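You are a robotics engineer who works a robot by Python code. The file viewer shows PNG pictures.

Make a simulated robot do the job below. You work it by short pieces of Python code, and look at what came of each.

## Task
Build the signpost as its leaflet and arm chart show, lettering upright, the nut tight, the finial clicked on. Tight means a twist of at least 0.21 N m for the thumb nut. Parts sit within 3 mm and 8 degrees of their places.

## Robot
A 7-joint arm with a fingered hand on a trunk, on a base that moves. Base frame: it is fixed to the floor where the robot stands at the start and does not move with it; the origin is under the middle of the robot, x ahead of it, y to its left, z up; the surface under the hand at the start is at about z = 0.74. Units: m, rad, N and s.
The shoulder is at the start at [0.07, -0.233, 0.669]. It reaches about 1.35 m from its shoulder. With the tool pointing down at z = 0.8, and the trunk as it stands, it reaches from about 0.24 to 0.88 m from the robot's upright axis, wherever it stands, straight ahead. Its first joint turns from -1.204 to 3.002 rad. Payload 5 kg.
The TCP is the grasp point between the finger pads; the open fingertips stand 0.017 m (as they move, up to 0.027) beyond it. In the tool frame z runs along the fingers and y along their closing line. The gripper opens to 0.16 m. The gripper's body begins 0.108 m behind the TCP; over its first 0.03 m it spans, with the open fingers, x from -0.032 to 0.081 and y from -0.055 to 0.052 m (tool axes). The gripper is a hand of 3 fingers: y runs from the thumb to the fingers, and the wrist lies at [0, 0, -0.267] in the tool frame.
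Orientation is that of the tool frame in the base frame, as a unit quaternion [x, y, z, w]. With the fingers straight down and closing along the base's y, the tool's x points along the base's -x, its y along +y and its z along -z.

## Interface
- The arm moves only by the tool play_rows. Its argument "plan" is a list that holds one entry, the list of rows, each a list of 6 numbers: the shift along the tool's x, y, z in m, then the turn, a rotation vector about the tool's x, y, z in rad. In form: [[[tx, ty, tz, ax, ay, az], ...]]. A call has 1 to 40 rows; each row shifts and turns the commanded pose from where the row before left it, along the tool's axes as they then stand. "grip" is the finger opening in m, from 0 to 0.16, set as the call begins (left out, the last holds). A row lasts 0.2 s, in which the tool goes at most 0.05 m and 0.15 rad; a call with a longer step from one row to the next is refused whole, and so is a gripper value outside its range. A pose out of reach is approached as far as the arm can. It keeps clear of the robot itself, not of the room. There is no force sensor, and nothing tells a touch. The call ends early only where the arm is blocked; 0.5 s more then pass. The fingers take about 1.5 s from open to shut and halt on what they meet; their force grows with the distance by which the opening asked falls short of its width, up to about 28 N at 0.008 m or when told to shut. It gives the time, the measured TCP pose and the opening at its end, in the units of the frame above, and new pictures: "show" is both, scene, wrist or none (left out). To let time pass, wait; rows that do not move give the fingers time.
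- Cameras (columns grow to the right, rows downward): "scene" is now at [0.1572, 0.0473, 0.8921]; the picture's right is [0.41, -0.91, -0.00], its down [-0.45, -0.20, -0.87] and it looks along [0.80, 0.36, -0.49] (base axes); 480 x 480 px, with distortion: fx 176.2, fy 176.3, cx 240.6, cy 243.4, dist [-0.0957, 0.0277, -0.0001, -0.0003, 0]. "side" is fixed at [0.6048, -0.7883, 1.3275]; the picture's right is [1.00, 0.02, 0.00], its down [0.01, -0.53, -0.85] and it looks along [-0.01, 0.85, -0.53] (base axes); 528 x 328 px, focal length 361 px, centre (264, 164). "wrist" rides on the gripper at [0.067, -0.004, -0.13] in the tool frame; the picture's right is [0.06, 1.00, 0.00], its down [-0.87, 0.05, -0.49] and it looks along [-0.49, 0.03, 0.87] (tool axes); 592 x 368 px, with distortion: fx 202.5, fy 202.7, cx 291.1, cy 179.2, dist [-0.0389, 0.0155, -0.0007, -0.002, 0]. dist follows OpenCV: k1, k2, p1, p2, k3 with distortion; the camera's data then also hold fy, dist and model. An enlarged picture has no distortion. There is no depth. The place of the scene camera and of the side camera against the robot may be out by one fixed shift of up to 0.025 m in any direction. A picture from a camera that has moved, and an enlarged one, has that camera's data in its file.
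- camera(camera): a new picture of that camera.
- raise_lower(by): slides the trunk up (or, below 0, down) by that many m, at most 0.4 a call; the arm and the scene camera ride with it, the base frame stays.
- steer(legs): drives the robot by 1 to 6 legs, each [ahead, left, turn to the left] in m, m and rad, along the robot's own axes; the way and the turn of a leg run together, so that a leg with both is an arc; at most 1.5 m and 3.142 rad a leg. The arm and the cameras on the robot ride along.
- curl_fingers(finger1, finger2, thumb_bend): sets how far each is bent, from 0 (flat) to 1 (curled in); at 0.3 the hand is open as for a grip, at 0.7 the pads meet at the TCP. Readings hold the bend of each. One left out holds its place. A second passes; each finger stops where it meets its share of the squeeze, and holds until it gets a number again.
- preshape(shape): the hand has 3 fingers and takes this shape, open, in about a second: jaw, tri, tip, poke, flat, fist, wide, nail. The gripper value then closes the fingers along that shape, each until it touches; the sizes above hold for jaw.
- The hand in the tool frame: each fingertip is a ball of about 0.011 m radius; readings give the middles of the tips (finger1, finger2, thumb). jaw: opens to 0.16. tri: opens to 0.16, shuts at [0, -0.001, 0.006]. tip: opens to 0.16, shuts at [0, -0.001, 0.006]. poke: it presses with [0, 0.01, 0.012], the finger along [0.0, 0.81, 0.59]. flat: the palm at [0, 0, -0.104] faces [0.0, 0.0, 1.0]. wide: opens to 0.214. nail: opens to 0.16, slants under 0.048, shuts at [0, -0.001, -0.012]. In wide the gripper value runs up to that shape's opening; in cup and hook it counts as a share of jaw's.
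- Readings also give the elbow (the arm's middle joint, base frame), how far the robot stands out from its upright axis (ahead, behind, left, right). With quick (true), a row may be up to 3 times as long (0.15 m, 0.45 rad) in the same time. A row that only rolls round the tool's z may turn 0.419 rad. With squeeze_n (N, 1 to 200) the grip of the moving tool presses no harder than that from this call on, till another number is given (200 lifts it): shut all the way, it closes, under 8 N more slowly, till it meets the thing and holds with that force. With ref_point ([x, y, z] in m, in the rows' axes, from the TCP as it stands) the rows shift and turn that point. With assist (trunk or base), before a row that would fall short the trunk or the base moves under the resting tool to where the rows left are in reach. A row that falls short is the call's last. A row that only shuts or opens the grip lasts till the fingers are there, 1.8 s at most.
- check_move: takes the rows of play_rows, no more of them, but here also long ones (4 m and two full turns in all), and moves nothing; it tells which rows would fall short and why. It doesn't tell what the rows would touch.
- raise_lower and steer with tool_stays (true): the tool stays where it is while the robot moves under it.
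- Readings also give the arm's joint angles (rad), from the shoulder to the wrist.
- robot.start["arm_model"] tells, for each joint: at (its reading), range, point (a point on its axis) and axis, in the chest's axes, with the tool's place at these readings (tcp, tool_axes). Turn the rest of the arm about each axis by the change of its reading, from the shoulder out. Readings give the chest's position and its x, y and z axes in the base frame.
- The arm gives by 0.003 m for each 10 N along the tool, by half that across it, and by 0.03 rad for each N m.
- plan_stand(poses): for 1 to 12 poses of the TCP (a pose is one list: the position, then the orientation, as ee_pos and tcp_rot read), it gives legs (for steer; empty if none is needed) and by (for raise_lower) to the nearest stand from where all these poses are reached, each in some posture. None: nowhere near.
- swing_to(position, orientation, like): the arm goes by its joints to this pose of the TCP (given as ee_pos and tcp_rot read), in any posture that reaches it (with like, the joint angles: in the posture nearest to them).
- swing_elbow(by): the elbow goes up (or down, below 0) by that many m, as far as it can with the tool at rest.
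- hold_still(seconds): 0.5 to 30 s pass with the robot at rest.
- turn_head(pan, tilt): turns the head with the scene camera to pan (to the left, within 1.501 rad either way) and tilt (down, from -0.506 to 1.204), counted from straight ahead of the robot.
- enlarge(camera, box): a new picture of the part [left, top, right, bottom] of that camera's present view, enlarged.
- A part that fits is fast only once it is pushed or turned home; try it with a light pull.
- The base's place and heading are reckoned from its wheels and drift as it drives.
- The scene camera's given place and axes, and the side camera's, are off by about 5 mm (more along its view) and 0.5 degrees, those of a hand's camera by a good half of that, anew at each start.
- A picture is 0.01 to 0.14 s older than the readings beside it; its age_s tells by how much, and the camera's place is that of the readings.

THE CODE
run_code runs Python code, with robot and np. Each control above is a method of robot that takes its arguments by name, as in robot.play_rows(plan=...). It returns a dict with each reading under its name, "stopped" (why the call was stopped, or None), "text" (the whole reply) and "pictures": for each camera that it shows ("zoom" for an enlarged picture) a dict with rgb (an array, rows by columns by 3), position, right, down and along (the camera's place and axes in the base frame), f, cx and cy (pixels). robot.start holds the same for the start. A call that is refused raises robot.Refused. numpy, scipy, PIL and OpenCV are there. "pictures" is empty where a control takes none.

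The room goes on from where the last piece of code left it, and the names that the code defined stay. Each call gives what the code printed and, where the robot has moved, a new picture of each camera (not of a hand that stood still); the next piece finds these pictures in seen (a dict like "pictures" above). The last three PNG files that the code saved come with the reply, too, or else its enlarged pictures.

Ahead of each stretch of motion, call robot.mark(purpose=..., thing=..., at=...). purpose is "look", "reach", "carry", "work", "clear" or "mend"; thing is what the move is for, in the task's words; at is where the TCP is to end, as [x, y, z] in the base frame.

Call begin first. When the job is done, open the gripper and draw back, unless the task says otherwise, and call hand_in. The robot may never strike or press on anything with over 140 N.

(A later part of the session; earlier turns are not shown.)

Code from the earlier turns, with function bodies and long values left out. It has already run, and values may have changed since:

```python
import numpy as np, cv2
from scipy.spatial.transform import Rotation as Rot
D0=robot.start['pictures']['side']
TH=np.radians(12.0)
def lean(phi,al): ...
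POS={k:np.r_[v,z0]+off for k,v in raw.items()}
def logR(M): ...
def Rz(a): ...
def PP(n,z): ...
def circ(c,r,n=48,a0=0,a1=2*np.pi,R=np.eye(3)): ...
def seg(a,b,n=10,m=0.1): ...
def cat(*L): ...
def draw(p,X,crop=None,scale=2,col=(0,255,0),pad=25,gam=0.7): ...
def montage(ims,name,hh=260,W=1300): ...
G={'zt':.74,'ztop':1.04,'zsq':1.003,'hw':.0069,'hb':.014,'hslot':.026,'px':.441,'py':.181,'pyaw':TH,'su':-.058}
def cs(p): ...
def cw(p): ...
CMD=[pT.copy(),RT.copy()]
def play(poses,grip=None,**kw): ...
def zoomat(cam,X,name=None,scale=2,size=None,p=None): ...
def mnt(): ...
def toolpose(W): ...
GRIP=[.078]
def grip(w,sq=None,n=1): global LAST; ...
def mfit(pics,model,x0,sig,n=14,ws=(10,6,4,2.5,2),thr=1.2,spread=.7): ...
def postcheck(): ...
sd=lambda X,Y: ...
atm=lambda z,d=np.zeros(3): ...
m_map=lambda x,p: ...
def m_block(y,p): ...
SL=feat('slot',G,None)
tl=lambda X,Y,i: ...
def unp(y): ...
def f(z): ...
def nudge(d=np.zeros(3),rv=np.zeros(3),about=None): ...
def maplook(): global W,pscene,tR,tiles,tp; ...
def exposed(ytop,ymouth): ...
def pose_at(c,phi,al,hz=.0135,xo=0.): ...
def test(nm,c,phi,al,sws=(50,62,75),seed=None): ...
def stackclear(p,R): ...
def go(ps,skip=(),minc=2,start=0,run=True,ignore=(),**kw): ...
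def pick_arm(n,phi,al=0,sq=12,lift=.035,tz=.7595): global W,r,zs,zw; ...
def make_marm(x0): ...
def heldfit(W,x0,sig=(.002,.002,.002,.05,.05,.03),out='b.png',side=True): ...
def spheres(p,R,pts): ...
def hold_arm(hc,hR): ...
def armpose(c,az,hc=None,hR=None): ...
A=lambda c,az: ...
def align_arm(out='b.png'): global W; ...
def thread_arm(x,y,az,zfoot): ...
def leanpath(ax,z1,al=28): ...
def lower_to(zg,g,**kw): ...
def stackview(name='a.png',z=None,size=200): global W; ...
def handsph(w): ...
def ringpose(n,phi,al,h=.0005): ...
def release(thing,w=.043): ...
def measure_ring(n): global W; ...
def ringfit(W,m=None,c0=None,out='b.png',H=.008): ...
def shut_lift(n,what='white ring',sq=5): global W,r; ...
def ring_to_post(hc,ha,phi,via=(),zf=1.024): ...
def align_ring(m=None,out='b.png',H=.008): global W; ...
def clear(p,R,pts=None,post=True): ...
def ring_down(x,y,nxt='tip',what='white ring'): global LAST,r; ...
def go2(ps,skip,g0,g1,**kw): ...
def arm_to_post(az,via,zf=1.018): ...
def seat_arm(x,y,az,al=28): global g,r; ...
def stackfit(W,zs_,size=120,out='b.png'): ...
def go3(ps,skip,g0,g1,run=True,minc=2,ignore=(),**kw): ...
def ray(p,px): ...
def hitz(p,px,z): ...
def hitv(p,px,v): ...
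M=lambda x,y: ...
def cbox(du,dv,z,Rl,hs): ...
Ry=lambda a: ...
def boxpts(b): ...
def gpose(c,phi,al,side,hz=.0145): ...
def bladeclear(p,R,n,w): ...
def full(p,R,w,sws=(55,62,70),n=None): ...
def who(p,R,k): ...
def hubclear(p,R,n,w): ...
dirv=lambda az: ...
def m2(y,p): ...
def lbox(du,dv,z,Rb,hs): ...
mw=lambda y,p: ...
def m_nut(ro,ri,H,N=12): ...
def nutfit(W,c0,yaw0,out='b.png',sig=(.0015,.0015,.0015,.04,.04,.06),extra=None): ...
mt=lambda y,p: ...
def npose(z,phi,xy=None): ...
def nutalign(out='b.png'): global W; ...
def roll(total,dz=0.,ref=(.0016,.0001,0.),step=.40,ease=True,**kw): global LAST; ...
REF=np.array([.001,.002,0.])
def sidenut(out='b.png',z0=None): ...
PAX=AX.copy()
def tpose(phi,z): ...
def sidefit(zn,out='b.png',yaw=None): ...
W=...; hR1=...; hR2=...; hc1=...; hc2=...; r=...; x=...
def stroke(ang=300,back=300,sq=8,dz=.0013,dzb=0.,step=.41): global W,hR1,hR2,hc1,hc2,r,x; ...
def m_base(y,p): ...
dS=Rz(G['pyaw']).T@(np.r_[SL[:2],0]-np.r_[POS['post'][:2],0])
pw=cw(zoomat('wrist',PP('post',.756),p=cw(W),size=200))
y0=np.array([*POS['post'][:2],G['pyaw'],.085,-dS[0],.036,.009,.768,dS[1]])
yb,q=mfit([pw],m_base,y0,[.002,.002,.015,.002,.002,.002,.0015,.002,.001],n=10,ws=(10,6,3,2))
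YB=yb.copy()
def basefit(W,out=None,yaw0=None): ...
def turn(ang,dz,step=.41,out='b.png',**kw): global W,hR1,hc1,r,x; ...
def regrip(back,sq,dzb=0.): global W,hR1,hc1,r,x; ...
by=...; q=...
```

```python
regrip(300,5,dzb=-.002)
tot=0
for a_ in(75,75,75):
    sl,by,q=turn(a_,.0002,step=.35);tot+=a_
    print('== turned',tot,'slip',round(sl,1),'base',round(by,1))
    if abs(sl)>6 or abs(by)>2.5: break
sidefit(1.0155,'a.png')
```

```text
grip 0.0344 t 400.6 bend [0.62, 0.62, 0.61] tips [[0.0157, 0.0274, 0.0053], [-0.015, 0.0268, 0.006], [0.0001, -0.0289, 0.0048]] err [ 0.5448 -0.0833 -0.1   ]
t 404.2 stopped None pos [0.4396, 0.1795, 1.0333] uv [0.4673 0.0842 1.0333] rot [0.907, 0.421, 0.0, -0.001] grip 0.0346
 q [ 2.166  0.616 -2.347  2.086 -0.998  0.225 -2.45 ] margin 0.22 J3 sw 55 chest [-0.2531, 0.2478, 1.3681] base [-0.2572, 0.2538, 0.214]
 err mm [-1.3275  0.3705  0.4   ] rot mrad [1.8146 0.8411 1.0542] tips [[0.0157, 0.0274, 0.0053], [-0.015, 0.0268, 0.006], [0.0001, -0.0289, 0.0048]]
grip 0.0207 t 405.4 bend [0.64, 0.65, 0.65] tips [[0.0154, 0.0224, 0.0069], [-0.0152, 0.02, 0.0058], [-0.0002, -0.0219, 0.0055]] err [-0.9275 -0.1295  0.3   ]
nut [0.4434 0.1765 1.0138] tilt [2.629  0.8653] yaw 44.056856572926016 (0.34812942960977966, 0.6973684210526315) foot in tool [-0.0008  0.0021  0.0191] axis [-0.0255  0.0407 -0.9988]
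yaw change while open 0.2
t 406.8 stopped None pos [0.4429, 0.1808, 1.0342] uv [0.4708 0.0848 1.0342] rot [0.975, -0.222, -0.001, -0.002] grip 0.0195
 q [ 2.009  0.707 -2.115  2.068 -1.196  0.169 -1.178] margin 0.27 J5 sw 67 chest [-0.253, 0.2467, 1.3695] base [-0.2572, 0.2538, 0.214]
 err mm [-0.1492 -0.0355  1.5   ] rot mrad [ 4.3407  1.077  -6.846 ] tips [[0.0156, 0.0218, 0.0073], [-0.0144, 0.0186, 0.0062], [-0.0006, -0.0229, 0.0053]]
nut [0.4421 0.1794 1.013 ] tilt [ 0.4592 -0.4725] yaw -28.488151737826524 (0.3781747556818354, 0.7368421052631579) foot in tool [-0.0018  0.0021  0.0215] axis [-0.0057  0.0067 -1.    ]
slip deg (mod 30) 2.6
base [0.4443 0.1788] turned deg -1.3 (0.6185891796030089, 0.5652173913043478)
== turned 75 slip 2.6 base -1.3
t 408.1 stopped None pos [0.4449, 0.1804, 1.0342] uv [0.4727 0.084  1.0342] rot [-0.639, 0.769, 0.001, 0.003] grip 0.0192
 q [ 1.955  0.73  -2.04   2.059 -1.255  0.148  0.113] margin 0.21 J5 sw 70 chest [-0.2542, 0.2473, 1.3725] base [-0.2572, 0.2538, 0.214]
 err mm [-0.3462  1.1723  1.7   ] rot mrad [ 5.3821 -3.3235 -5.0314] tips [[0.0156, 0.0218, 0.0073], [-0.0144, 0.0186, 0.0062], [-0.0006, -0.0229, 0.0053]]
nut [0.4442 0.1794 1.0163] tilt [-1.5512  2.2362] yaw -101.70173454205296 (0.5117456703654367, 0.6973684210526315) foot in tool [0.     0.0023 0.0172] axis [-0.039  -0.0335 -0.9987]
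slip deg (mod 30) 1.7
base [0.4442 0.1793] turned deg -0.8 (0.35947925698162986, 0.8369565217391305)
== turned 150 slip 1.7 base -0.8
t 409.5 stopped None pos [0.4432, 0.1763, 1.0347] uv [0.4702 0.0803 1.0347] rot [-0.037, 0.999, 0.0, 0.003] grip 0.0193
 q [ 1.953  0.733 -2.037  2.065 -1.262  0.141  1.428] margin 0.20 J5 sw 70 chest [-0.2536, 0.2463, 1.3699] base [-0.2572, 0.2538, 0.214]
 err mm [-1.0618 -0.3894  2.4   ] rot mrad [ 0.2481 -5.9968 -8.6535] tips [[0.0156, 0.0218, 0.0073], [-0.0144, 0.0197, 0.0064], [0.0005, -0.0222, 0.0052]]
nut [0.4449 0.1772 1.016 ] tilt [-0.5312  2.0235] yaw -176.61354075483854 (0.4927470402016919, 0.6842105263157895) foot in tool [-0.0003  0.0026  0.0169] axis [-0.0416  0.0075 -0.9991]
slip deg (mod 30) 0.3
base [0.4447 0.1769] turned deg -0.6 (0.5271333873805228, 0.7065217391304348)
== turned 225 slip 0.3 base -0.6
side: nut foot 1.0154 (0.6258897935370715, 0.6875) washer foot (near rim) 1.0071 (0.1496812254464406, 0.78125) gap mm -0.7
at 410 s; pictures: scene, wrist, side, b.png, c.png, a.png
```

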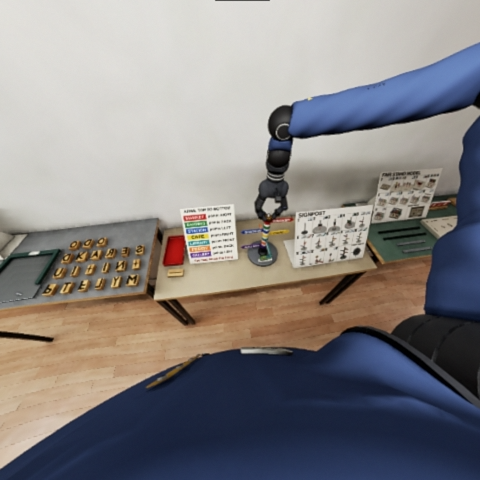

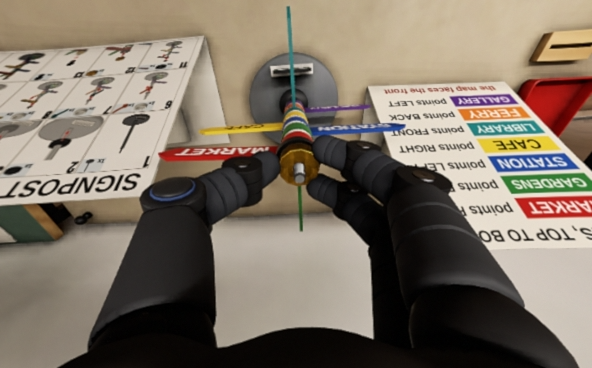

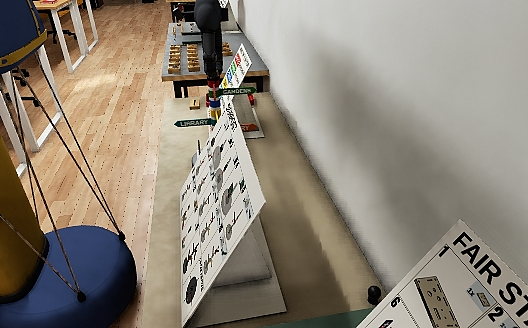

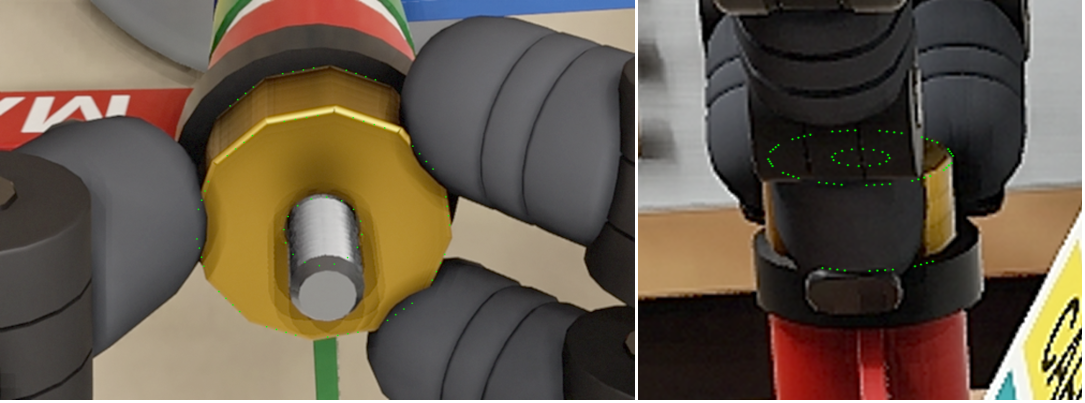

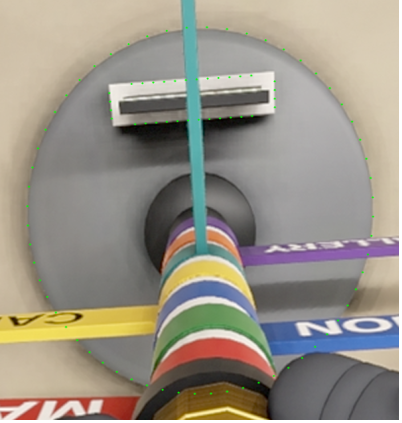

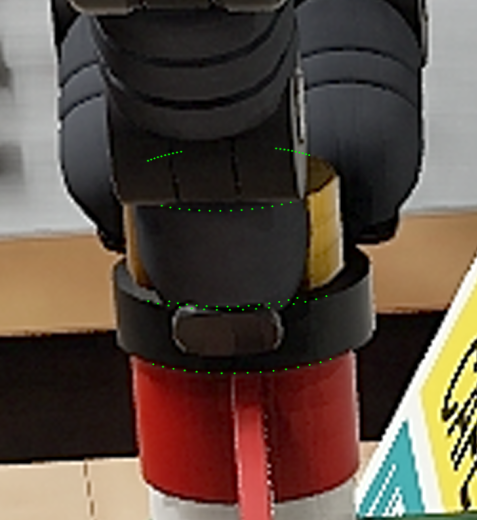

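```python
sl,by,q=turn(75,.0003,step=.35);print(sl,by)
sidefit(1.015,'a.png')
```

```text
t 411.0 stopped None pos [0.4398, 0.1768, 1.0315] uv [0.4669 0.0815 1.0315] rot [0.575, 0.818, 0.002, -0.001] grip 0.0183
 q [ 1.941  0.74  -2.016  2.066 -1.276  0.143  2.728] margin 0.19 J5 sw 71 chest [-0.2542, 0.2477, 1.3693] base [-0.2572, 0.2538, 0.214]
 err mm [-1.7552 -0.1833 -0.5   ] rot mrad [ 4.4228 -0.6662  0.9185] tips [[0.015, 0.0197, 0.0065], [-0.0153, 0.0213, 0.0058], [-0.0007, -0.0196, 0.0047]]
nut [0.4436 0.1782 1.0166] tilt [1.7276 1.5428] yaw 95.87818883814208 (0.41152120210577037, 0.7763157894736842) foot in tool [-0.0005  0.0026  0.0164] axis [-0.0338  0.0162 -0.9993]
slip deg (mod 30) -13.0
base [0.4431 0.1786] turned deg 0.2 (0.23294745038376288, 0.8695652173913043)
-12.958036887497277 0.18639663989857255
side: nut foot 1.0151 (0.4132617199935952, 0.625) washer foot (near rim) 1.0067 (0.07476750120453113, 0.96875) gap mm -0.6
at 411 s; pictures: scene, wrist, side, b.png, c.png, a.png
```

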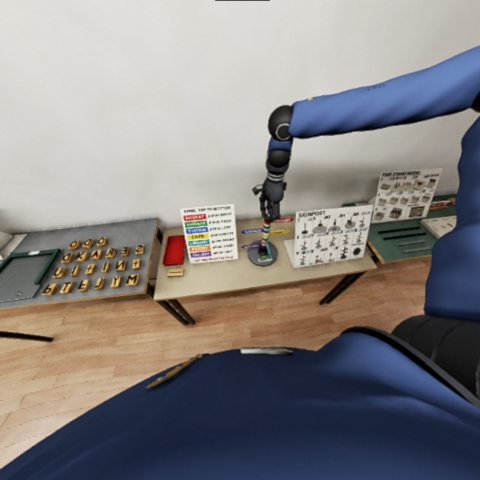

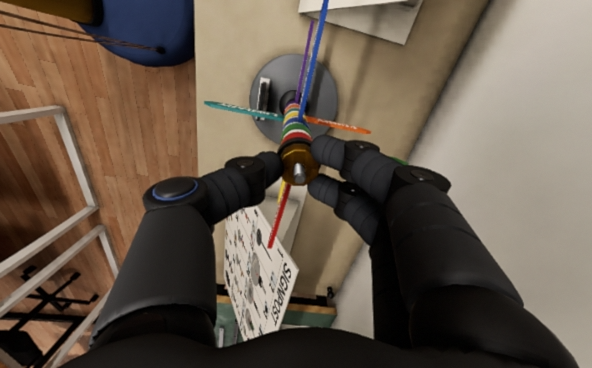

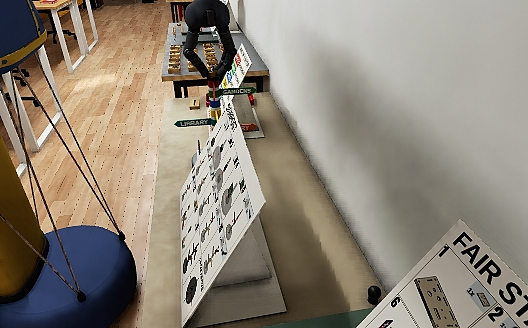

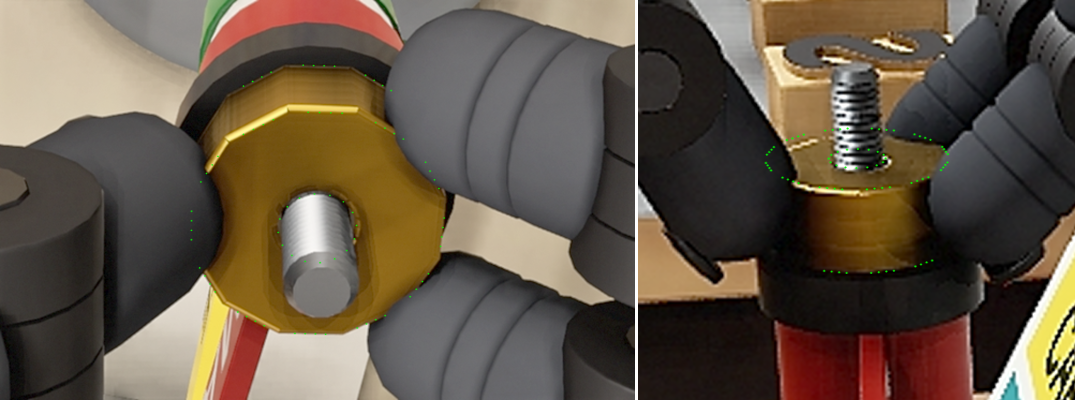

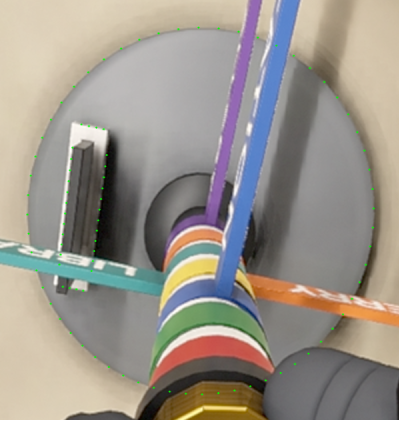

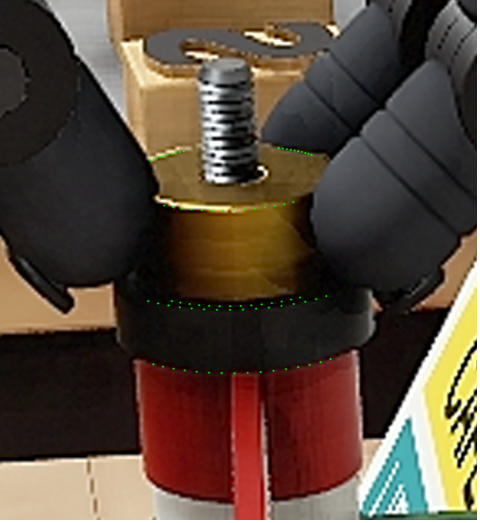

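```python
regrip(150,14,dzb=.001)
W0=W;y0_=x[5];print(basefit(W,None))
sl,by,q=turn(20,0,step=.1);print('nut turned deg',np.degrees(y0_-x[5]),'slip',sl,'base',by)
```

```text
grip 0.0339 t 412.2 bend [0.61, 0.62, 0.62] tips [[0.0154, 0.0273, 0.0063], [-0.0149, 0.0269, 0.0056], [0.0001, -0.0295, 0.0047]] err [-0.2552 -1.1833 -0.3   ]
t 414.5 stopped None pos [0.4451, 0.1786, 1.0331] uv [0.4725 0.0822 1.0331] rot [-0.642, 0.767, -0.001, 0.001] grip 0.0347
 q [ 2.051  0.684 -2.18   2.068 -1.147  0.178  0.129] margin 0.32 J5 sw 64 chest [-0.2542, 0.2473, 1.3697] base [-0.2572, 0.2538, 0.214]
 err mm [-0.1462 -0.6277  2.1   ] rot mrad [-0.2529 -2.8165  2.1382] tips [[0.0154, 0.0273, 0.0063], [-0.0156, 0.0276, 0.0057], [0.0001, -0.0295, 0.0047]]
grip 0.0205 t 416.0 bend [0.65, 0.66, 0.65] tips [[0.0153, 0.0199, 0.0059], [-0.0157, 0.0195, 0.0064], [-0.0001, -0.0222, 0.0051]] err [-0.2462 -0.0277  1.    ]
nut [0.443  0.1803 1.0142] tilt [0.9086 2.2643] yaw 97.35606737192128 (0.6136360070347635, 0.6710526315789473) foot in tool [-0.0018  0.0026  0.018 ] axis [ 0.0071 -0.0473 -0.9989]
yaw change while open 1.5
base [0.4434 0.1788] turned deg -0.7 (0.32439296946288915, 0.7934782608695652)
(np.float64(-0.6788326049491804), (0.32439296946288915, 0.7934782608695652))
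t 417.3 stopped None pos [0.4456, 0.1777, 1.0338] uv [0.4728 0.0812 1.0338] rot [-0.5, 0.866, -0.003, 0.001] grip 0.0164
 q [ 2.037  0.693 -2.155  2.065 -1.171  0.175  0.471] margin 0.30 J5 sw 65 chest [-0.2526, 0.2477, 1.3705] base [-0.2572, 0.2538, 0.214]
 err mm [ 0.2686 -0.7558  2.8   ] rot mrad [-4.207  -4.7225  4.5981] tips [[0.0155, 0.0162, 0.0044], [-0.0149, 0.0152, 0.0052], [-0.0007, -0.0172, 0.0045]]
nut [0.4455 0.1809 1.0137] tilt [ 0.4809 -0.3675] yaw 87.12254247271328 (0.6259126106666959, 0.6052631578947368) foot in tool [-0.0011  0.0027  0.02  ] axis [ 0.0092 -0.005  -0.9999]
slip deg (mod 30) 9.7
base [0.4453 0.1791] turned deg -1.0 (0.4319181279733274, 0.7065217391304348)
nut turned deg 10.233524899208012 slip 9.744279275599396 base -0.9966946816039953
at 417 s; pictures: scene, wrist, side, b.png, c.png
```

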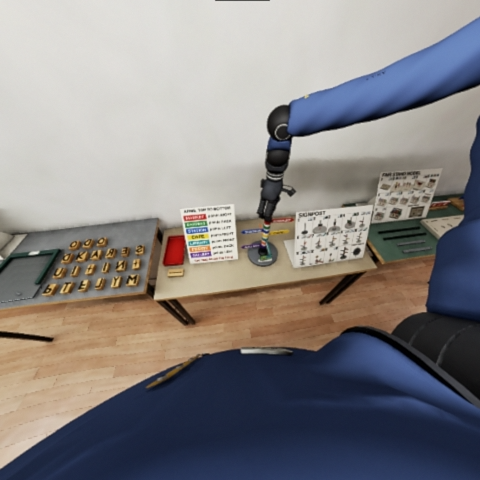

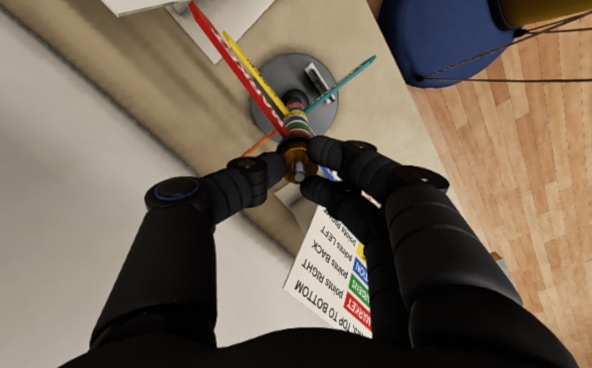

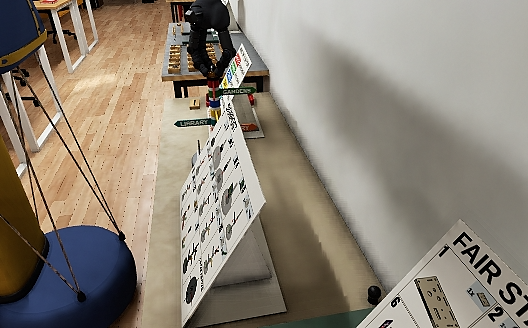

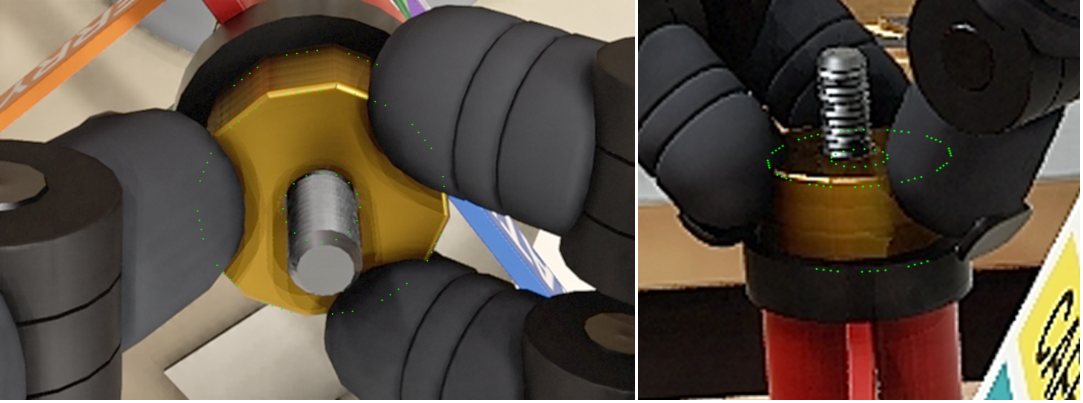

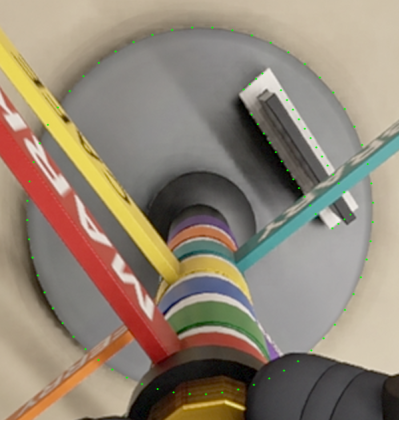

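```python
r=grip(.033);GRIP[0]=.033
r=play([(CMD[0]-[0,0,.0032],CMD[1])])
r=grip(0.0,16);GRIP[0]=.022
W=robot.camera(camera='wrist')['pictures']['wrist'];x1,hc1,hR1=nutfit(W,np.r_[POS['post'][:2],1.0151],x[5],sig=(.0015,.0015,.001,.02,.02,.1))
print('yaw change while open %.1f'%np.degrees(x1[5]-x[5]));x=x1;W0=W;basefit(W,'c.png')
```

```text
grip 0.0349 t 418.8 bend [0.61, 0.61, 0.61] tips [[0.0155, 0.0277, 0.0057], [-0.0153, 0.0277, 0.0062], [0.0002, -0.0283, 0.0044]] err [-0.5314  0.2442  1.    ]
t 419.4 stopped None pos [0.4439, 0.1787, 1.0281] uv [0.4714 0.0825 1.0281] rot [-0.499, 0.867, -0.002, 0.002] grip 0.0348
 q [ 2.042  0.688 -2.168  2.066 -1.159  0.176  0.476] margin 0.31 J5 sw 64 chest [-0.2529, 0.2477, 1.367] base [-0.2572, 0.2538, 0.214]
 err mm [-1.4314  0.2442  0.3   ] rot mrad [-1.4761 -5.4588  1.867 ] tips [[0.0144, 0.0266, 0.0052], [-0.0147, 0.0267, 0.006], [0.0002, -0.0283, 0.0044]]
grip 0.0222 t 420.5 bend [0.65, 0.66, 0.64] tips [[0.0149, 0.0204, 0.0061], [-0.0161, 0.0181, 0.0065], [0.0006, -0.023, 0.0037]] err [-1.0314  0.1442  0.3   ]
nut [0.4443 0.1807 1.0124] tilt [ 0.5357 -0.1713] yaw 77.16847371436721 (0.5138662625179095, 0.6052631578947368) foot in tool [-0.0008  0.0023  0.019 ] axis [ 0.0087 -0.0069 -0.9999]
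yaw change while open -10.0
base [0.4427 0.1788] turned deg -0.9 (0.36040321967355815, 0.7391304347826086)
at 422 s; pictures: scene, wrist, side, b.png, c.png
```

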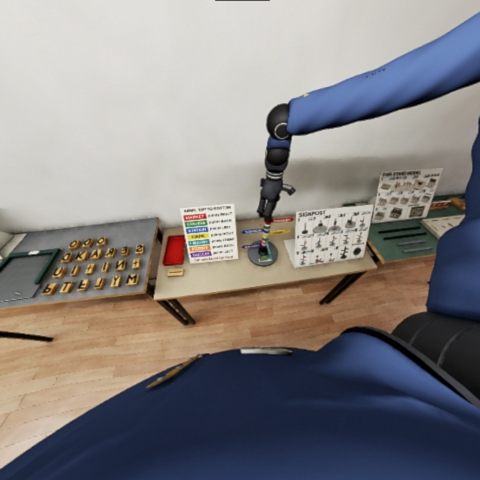

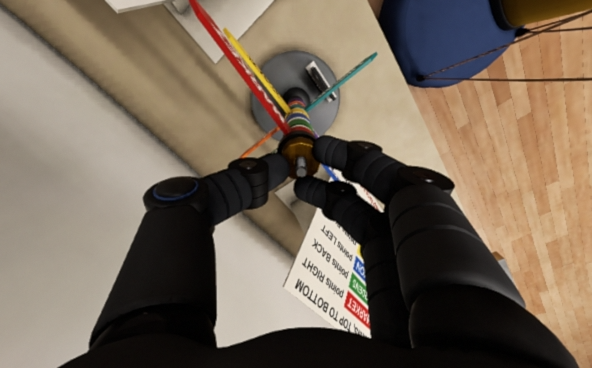

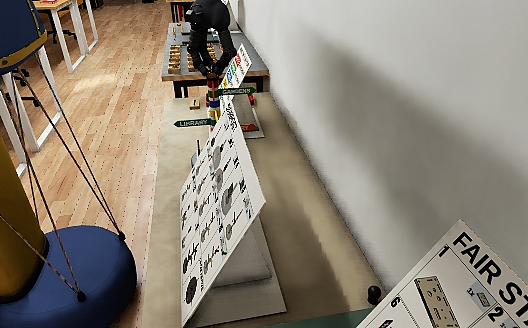

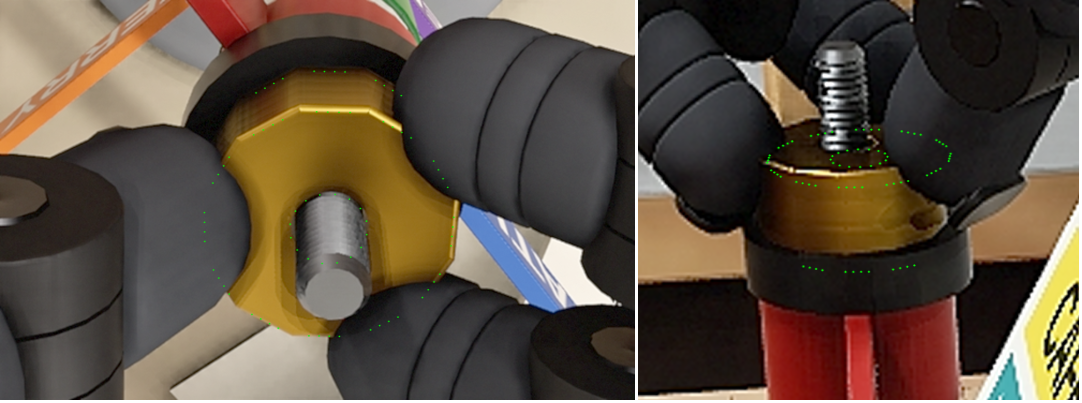

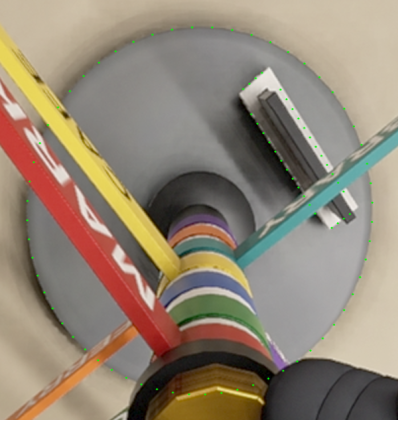

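```python
rr=robot.camera(camera='wrist');print(rr['text'][:900]);W=rr['pictures']['wrist']
tp,tR=toolpose(W);print(tp,CMD[0])
p=cs(zoomat('side',PP('post',1.025),p=cs(D0)));X=np.array([PP('post',1.06),PP('post',.99),PP('post',1.02)+.045*p['right'],PP('post',1.02)-.045*p['right']])
sc=zoomat('scene',PP('post',1.02))
montage([draw(p,X,True,pad=5,scale=5,gam=.5),(255*(cv2.resize(sc['rgb'][130:330,140:340],None,fx=3,fy=3,interpolation=cv2.INTER_CUBIC)/255.)**.6).astype(np.uint8)],'a.png',hh=640,W=1700)
```

```text
taken
[0.4472 0.1801 1.0347] [0.4453 0.1785 1.0278]
at 422 s; pictures: a.png
```

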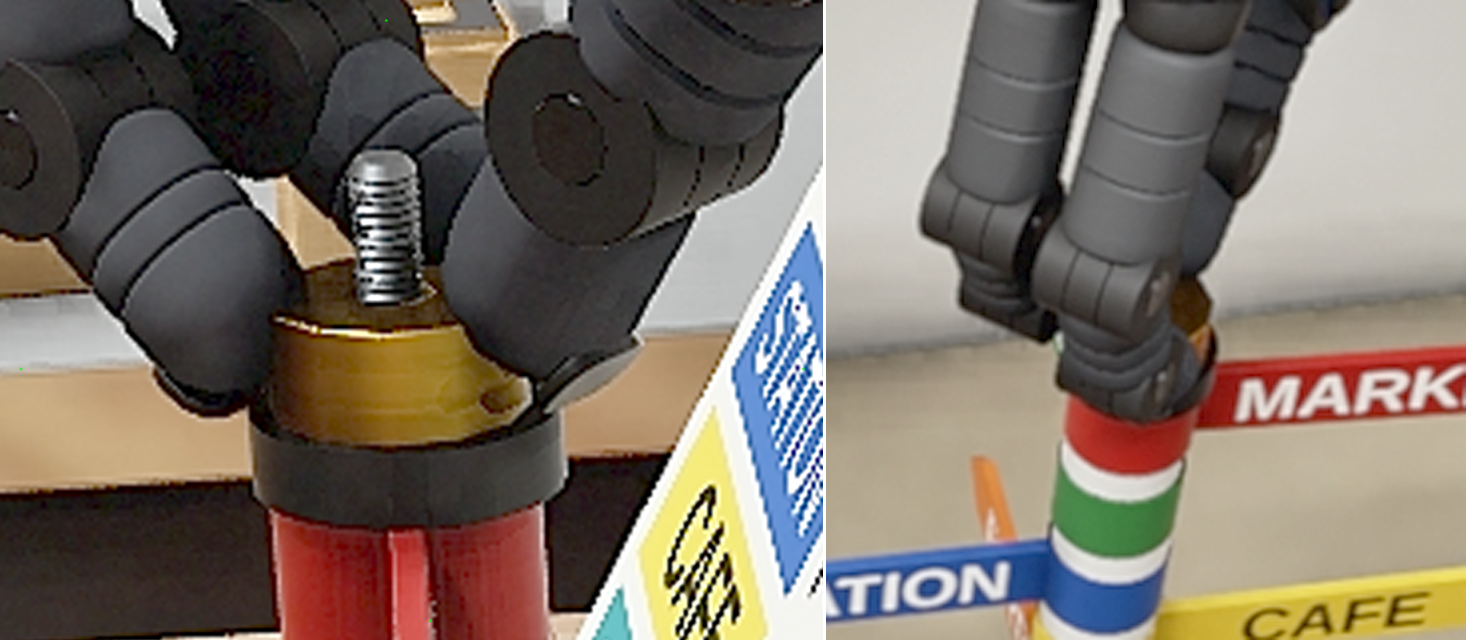

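```python
x1,hc1,hR1=nutfit(W,np.r_[POS['post'][:2],1.0151],x[5],out=None,sig=(.0015,.0015,.001,.02,.02,.1));x=x1;y0_=x[5];Wa=W
za=zoomat('wrist',PP('post',1.025),p=cw(W),size=100)
sl,by,q=turn(24,0,step=.08);print('nut turned deg',np.degrees(y0_-x[5]),'slip',sl,'base',by)
zb=zoomat('wrist',PP('post',1.025),p=cw(W),size=100)
montage([(255*(z['rgb']/255.)**.5).astype(np.uint8) for z in(za,zb)],'a.png',hh=420,W=1500)
```

```text
nut [0.4421 0.1793 1.0152] tilt [0.5849 2.0214] yaw 72.10708186028263 (0.6094541969764129, 0.5526315789473685) foot in tool [0.0032 0.0041 0.0195] axis [-0.009  -0.0438 -0.999 ]
t 423.5 stopped None pos [0.4471, 0.1776, 1.0356] uv [0.4743 0.0808 1.0356] rot [-0.309, 0.951, -0.002, 0.004] grip 0.0169
 q [ 2.025  0.702 -2.131  2.063 -1.192  0.171  0.883] margin 0.27 J5 sw 66 chest [-0.2544, 0.2473, 1.3676] base [-0.2571, 0.2538, 0.214]
 err mm [2.0201 0.0393 7.8   ] rot mrad [-1.3524 -8.8419  4.5753] tips [[0.0149, 0.0194, 0.0077], [-0.0147, 0.0091, 0.0037], [0.0005, -0.0133, -0.0004]]
nut [0.4445 0.1788 1.0135] tilt [1.1218 1.015 ] yaw 41.26963934636853 (0.6915775205511663, 0.6447368421052632) foot in tool [0.0024 0.0042 0.0223] axis [-0.0079 -0.0353 -0.9993]
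slip deg (mod 30) -7.0
base [0.4441 0.177 ] turned deg -2.4 (0.5733302372947935, 0.7065217391304348)
nut turned deg 30.837442513914098 slip -7.0226968515435715 base -2.441171543806755
at 424 s; pictures: scene, wrist, side, b.png, c.png, a.png
```

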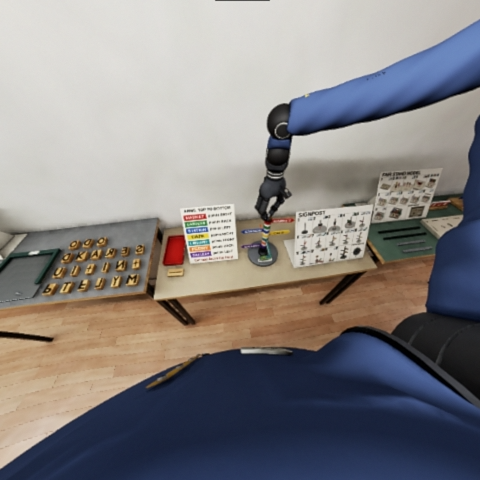

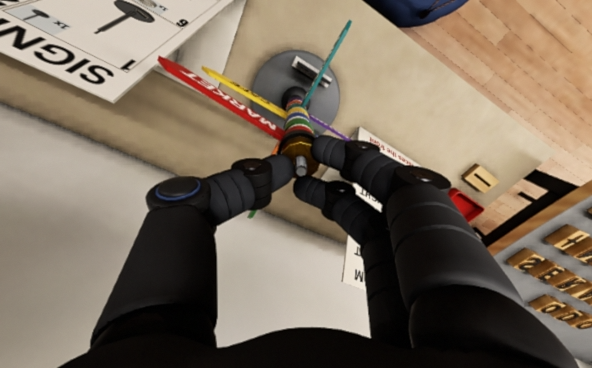

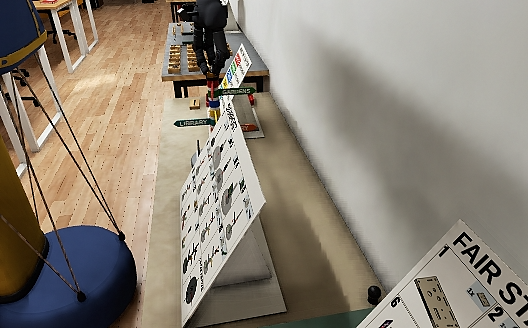

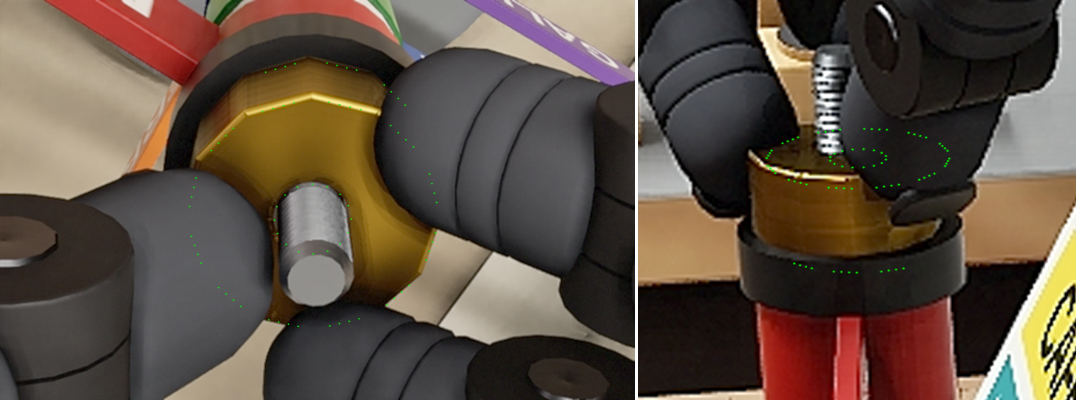

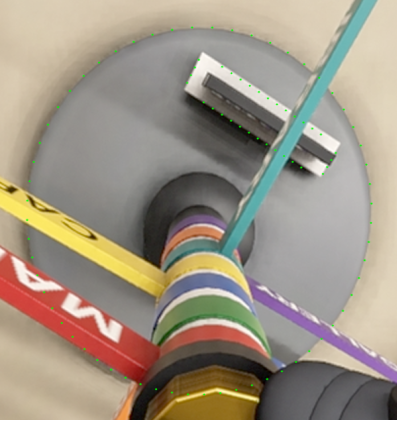

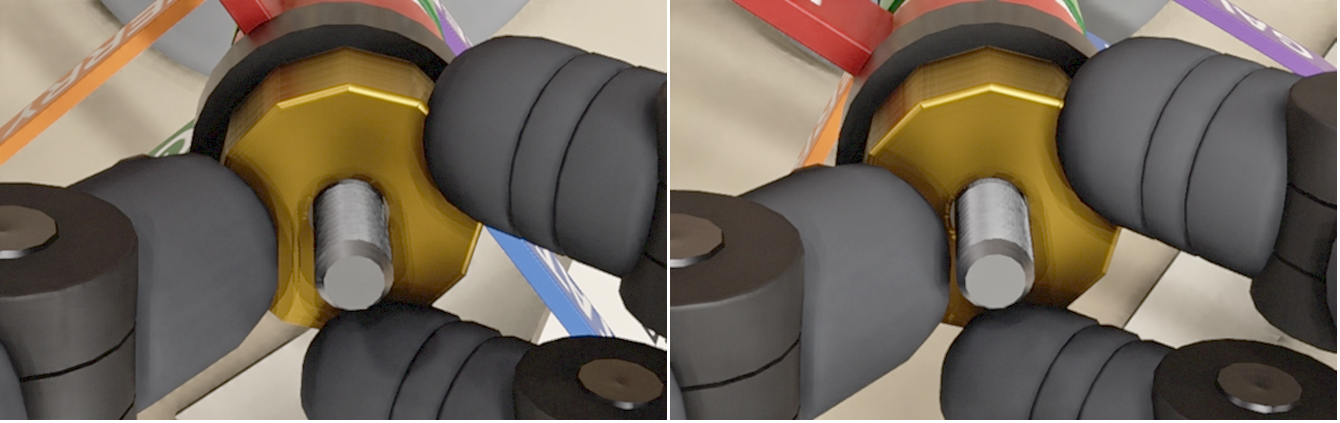

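```python
r=play([(CMD[0]+[0,0,.004],CMD[1])],grip=.036);r=grip(.036);GRIP[0]=.036
W=robot.camera(camera='wrist')['pictures']['wrist'];x1,hc1,hR1=nutfit(W,np.r_[POS['post'][:2],1.0151],x[5]+.05,sig=(.0015,.0015,.001,.02,.02,.1))
print('yaw change while open %.1f'%np.degrees(x1[5]-x[5]));x=x1;basefit(W,'c.png');sidefit(1.015,'a.png');print(toolpose(W)[0]-CMD[0])
```

```text
t 424.2 stopped None pos [0.4431, 0.178, 1.0331] uv [0.4704 0.082  1.0331] rot [-0.309, 0.951, -0.003, 0.001] grip 0.0303
 q [ 2.023  0.703 -2.133  2.065 -1.19   0.169  0.885] margin 0.28 J5 sw 66 chest [-0.254, 0.2471, 1.3671] base [-0.2572, 0.2538, 0.214]
 err mm [-1.9799  0.4393  1.3   ] rot mrad [-5.0972 -3.7448  4.5753] tips [[0.0151, 0.0249, 0.0063], [-0.0149, 0.024, 0.006], [0.0005, -0.0248, 0.0042]]
grip 0.0358 t 424.7 bend [0.61, 0.61, 0.61] tips [[0.0148, 0.0276, 0.0065], [-0.0146, 0.0286, 0.0054], [0.0002, -0.0297, 0.0044]] err [-0.2799 -1.1607  0.    ]
nut [0.4425 0.179  1.0157] tilt [0.4262 2.6202] yaw 41.07009666402822 (0.5247369361109535, 0.6052631578947368) foot in tool [0.0015 0.0024 0.0168] axis [-0.0339 -0.0338 -0.9989]
yaw change while open -0.2
base [0.4415 0.1785] turned deg -1.7 (0.6253940345918161, 0.717391304347826)
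side: nut foot 1.0148 (0.3195252332100934, 0.7916666666666666) washer foot (near rim) 1.0069 (0.11338859581969528, 0.84375) gap mm -1.1
[0.     0.0003 0.0007]
at 425 s; pictures: scene, wrist, side, b.png, c.png, a.png
```

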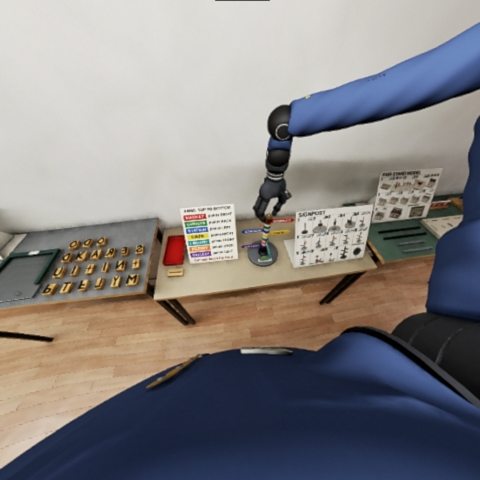

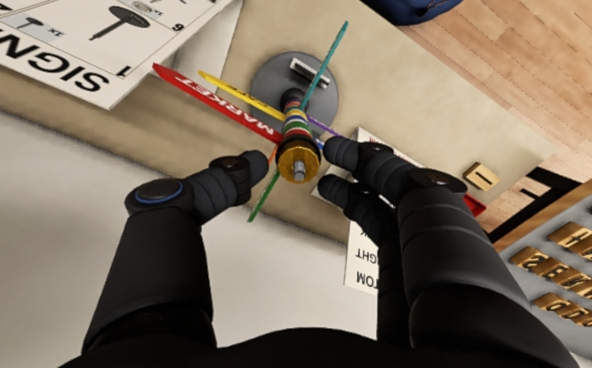

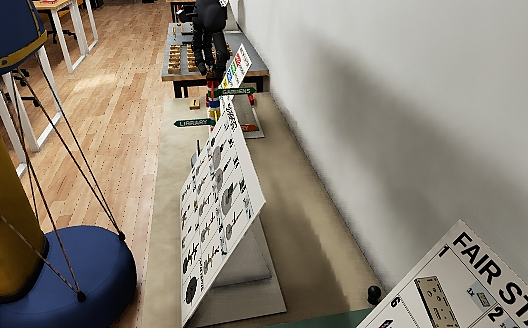

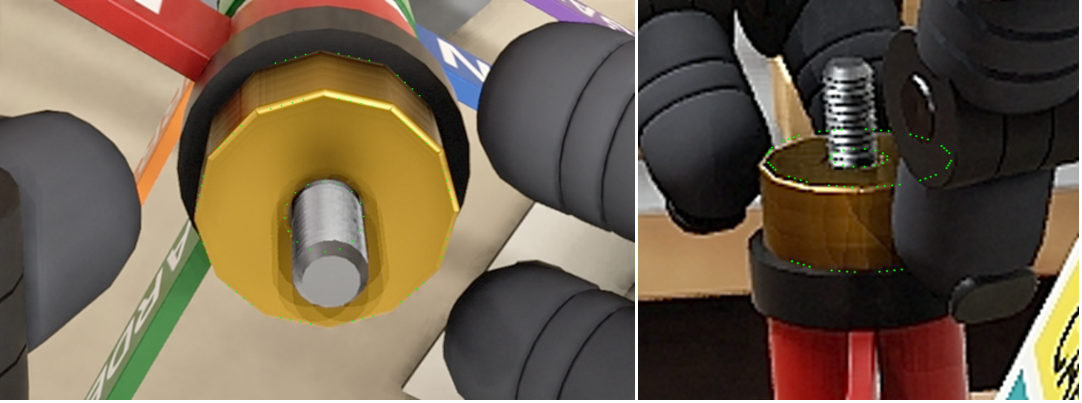

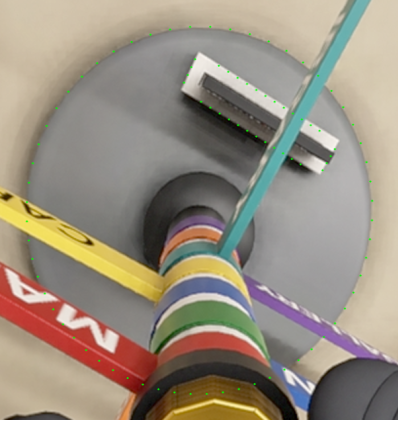

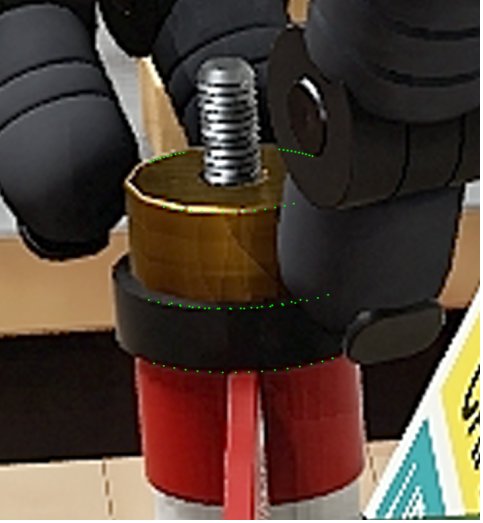

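```python
PHI=np.degrees(np.arctan2(CMD[1][1,0],CMD[1][0,0])-TH)%360;print(PHI)
GC=np.array([.001,.002,.006])
def spose(phi,zc,side=-2.9):
    R=lean(phi,0)@Rot.from_rotvec([np.radians(side),0,0]).as_matrix();return np.r_[PAX,zc]-R@GC,R
ZC=1.0318-.006-.0019
def nutyaw(W,y0,show=None):
    """heading of the nut from its top face only"""
    pw=cw(zoomat('wrist',PP('post',1.025),p=cw(W),size=100));pw['rgb']=(255*(pw['rgb']/255.)**.6).astype(np.uint8);m=m_nut(.0149,.0045,.0133);best=None
    for dy in(-10,0,10):
        xx,q=mfit([pw],m,[*POS['post'][:2],1.015,0,0,y0+np.radians(dy)],[.0015,.0015,.001,.012,.012,.05],n=4,ws=(14,8,4,2.5,2))
        if best is None or q[1]>best[1][1]:best=(xx,q)
    xx,q=best;xx[5]=y0+(xx[5]-y0+np.radians(25))%np.radians(30)-np.radians(25)
    tp,tR=toolpose(W);print('nut yaw %.1f'%np.degrees(xx[5]),q,'foot in tool',tR.T@(xx[:3]-tp));return xx[5],draw(pw,m(best[0],pw)[0],False,gam=1,scale=1)
r=play([spose(PHI,ZC)])
r=grip(.0185,20)
W=robot.camera(camera='wrist')['pictures']['wrist'];NY,ia=nutyaw(W,x[5]+.2);print(toolpose(W)[0]-CMD[0]);basefit(W)
p=cs(zoomat('side',PP('post',1.025),p=cs(D0)));X=np.array([PP('post',1.06),PP('post',.99),PP('post',1.02)+.045*p['right'],PP('post',1.02)-.045*p['right']])
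montage([ia,draw(p,X,True,pad=5,scale=5,gam=.5)],'a.png',hh=480,W=1700)
```

```text
203.73800165370136
t 425.3 stopped None pos [0.4459, 0.177, 1.0306] uv [0.473  0.0804 1.0306] rot [-0.304, 0.952, 0.026, -0.005] grip 0.0355
 q [ 2.009  0.735 -2.122  2.053 -1.166  0.197  0.862] margin 0.30 J5 sw 67 chest [-0.2534, 0.2465, 1.368] base [-0.2572, 0.2538, 0.214]
 err mm [ 0.6443 -0.3164  0.8089] rot mrad [ 5.2749 -3.9626 -5.719 ] tips [[0.0148, 0.0276, 0.0065], [-0.0146, 0.0286, 0.0054], [0.0002, -0.0297, 0.0044]]
grip 0.0183 t 426.8 bend [0.65, 0.69, 0.66] tips [[0.0152, 0.021, 0.0061], [-0.0145, 0.0138, 0.0042], [0.0002, -0.0171, 0.0034]] err [ 1.2443 -0.9164  3.1089]
nut yaw 50.1 (0.5054869180456951, 0.618421052631579) foot in tool [0.0022 0.0037 0.02  ]
[ 0.001  -0.0013  0.0053]
base [0.4395 0.1784] turned deg -1.9 (0.472041885305022, 0.6847826086956522)
at 427 s; pictures: scene, wrist, side, a.png
```

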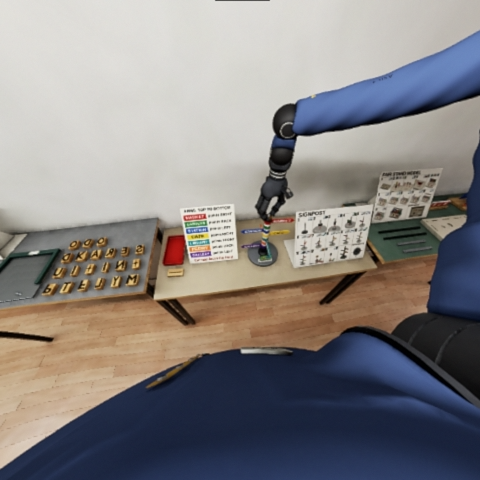

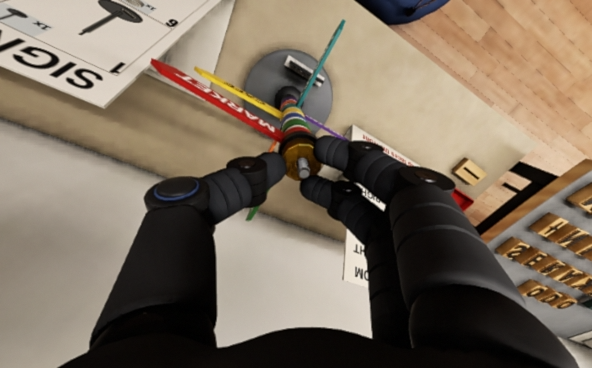

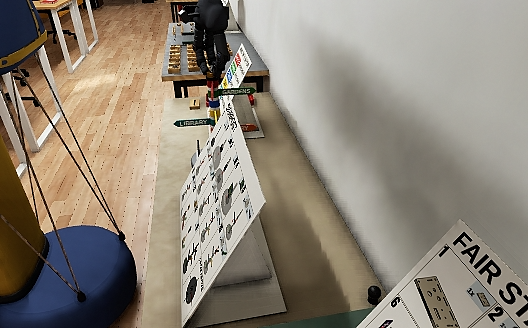

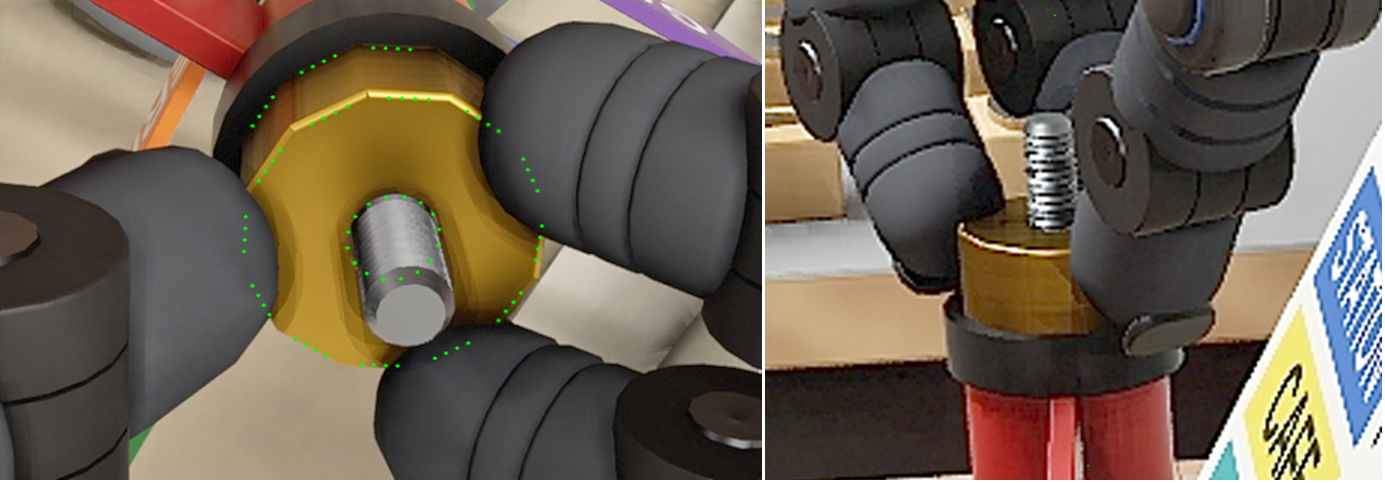

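```python
def tstep(ang=20,dz=0.):
    global PHI,ZC,NY,W,r
    ps=[spose(PHI-ang*k,ZC-dz*min(1,k*3)) for k in(.15,.4,.65,.87,1)];PHI-=ang;ZC-=dz
    r=play(ps)
    W=robot.camera(camera='wrist')['pictures']['wrist'];ny,im=nutyaw(W,NY);d=np.degrees(NY-ny);NY=ny;by,q=basefit(W)
    print('== hand %d, nut followed %.1f, base %.1f, toolerr'%(ang,d,by),(toolpose(W)[0]-CMD[0])*1000);return d,by,im
ims=[ia]
for k in range(3):
    d,by,im=tstep(20,.0015 if k==0 else 0);ims.append(im)
    if d<14 or abs(by)>3.5: break
montage([im[:,150:800] for im in ims],'a.png',hh=400,W=1900)
```

```text
t 428.4 stopped None pos [0.443, 0.1752, 1.0317] uv [0.4697 0.0793 1.0317] rot [-0.139, 0.99, 0.028, -0.004] grip 0.0189
 q [ 1.997  0.75  -2.098  2.061 -1.178  0.183  1.201] margin 0.29 J5 sw 68 chest [-0.2551, 0.2452, 1.3674] base [-0.2572, 0.2538, 0.214]
 err mm [-1.6866 -1.4565  3.4089] rot mrad [5.6912 1.7584 4.3079] tips [[0.0158, 0.0183, 0.0052], [-0.0151, 0.0181, 0.0052], [0.0002, -0.0219, 0.0056]]
nut yaw 49.7 (0.8136704480606749, 0.5789473684210527) foot in tool [0.0002 0.0019 0.0174]
base [0.4426 0.1773] turned deg -1.9 (0.5738236369308647, 0.7065217391304348)
== hand 20, nut followed 0.5, base -1.9, toolerr [ 0.1871 -1.5945  4.1412]
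at 428 s; pictures: scene, wrist, side, a.png
```

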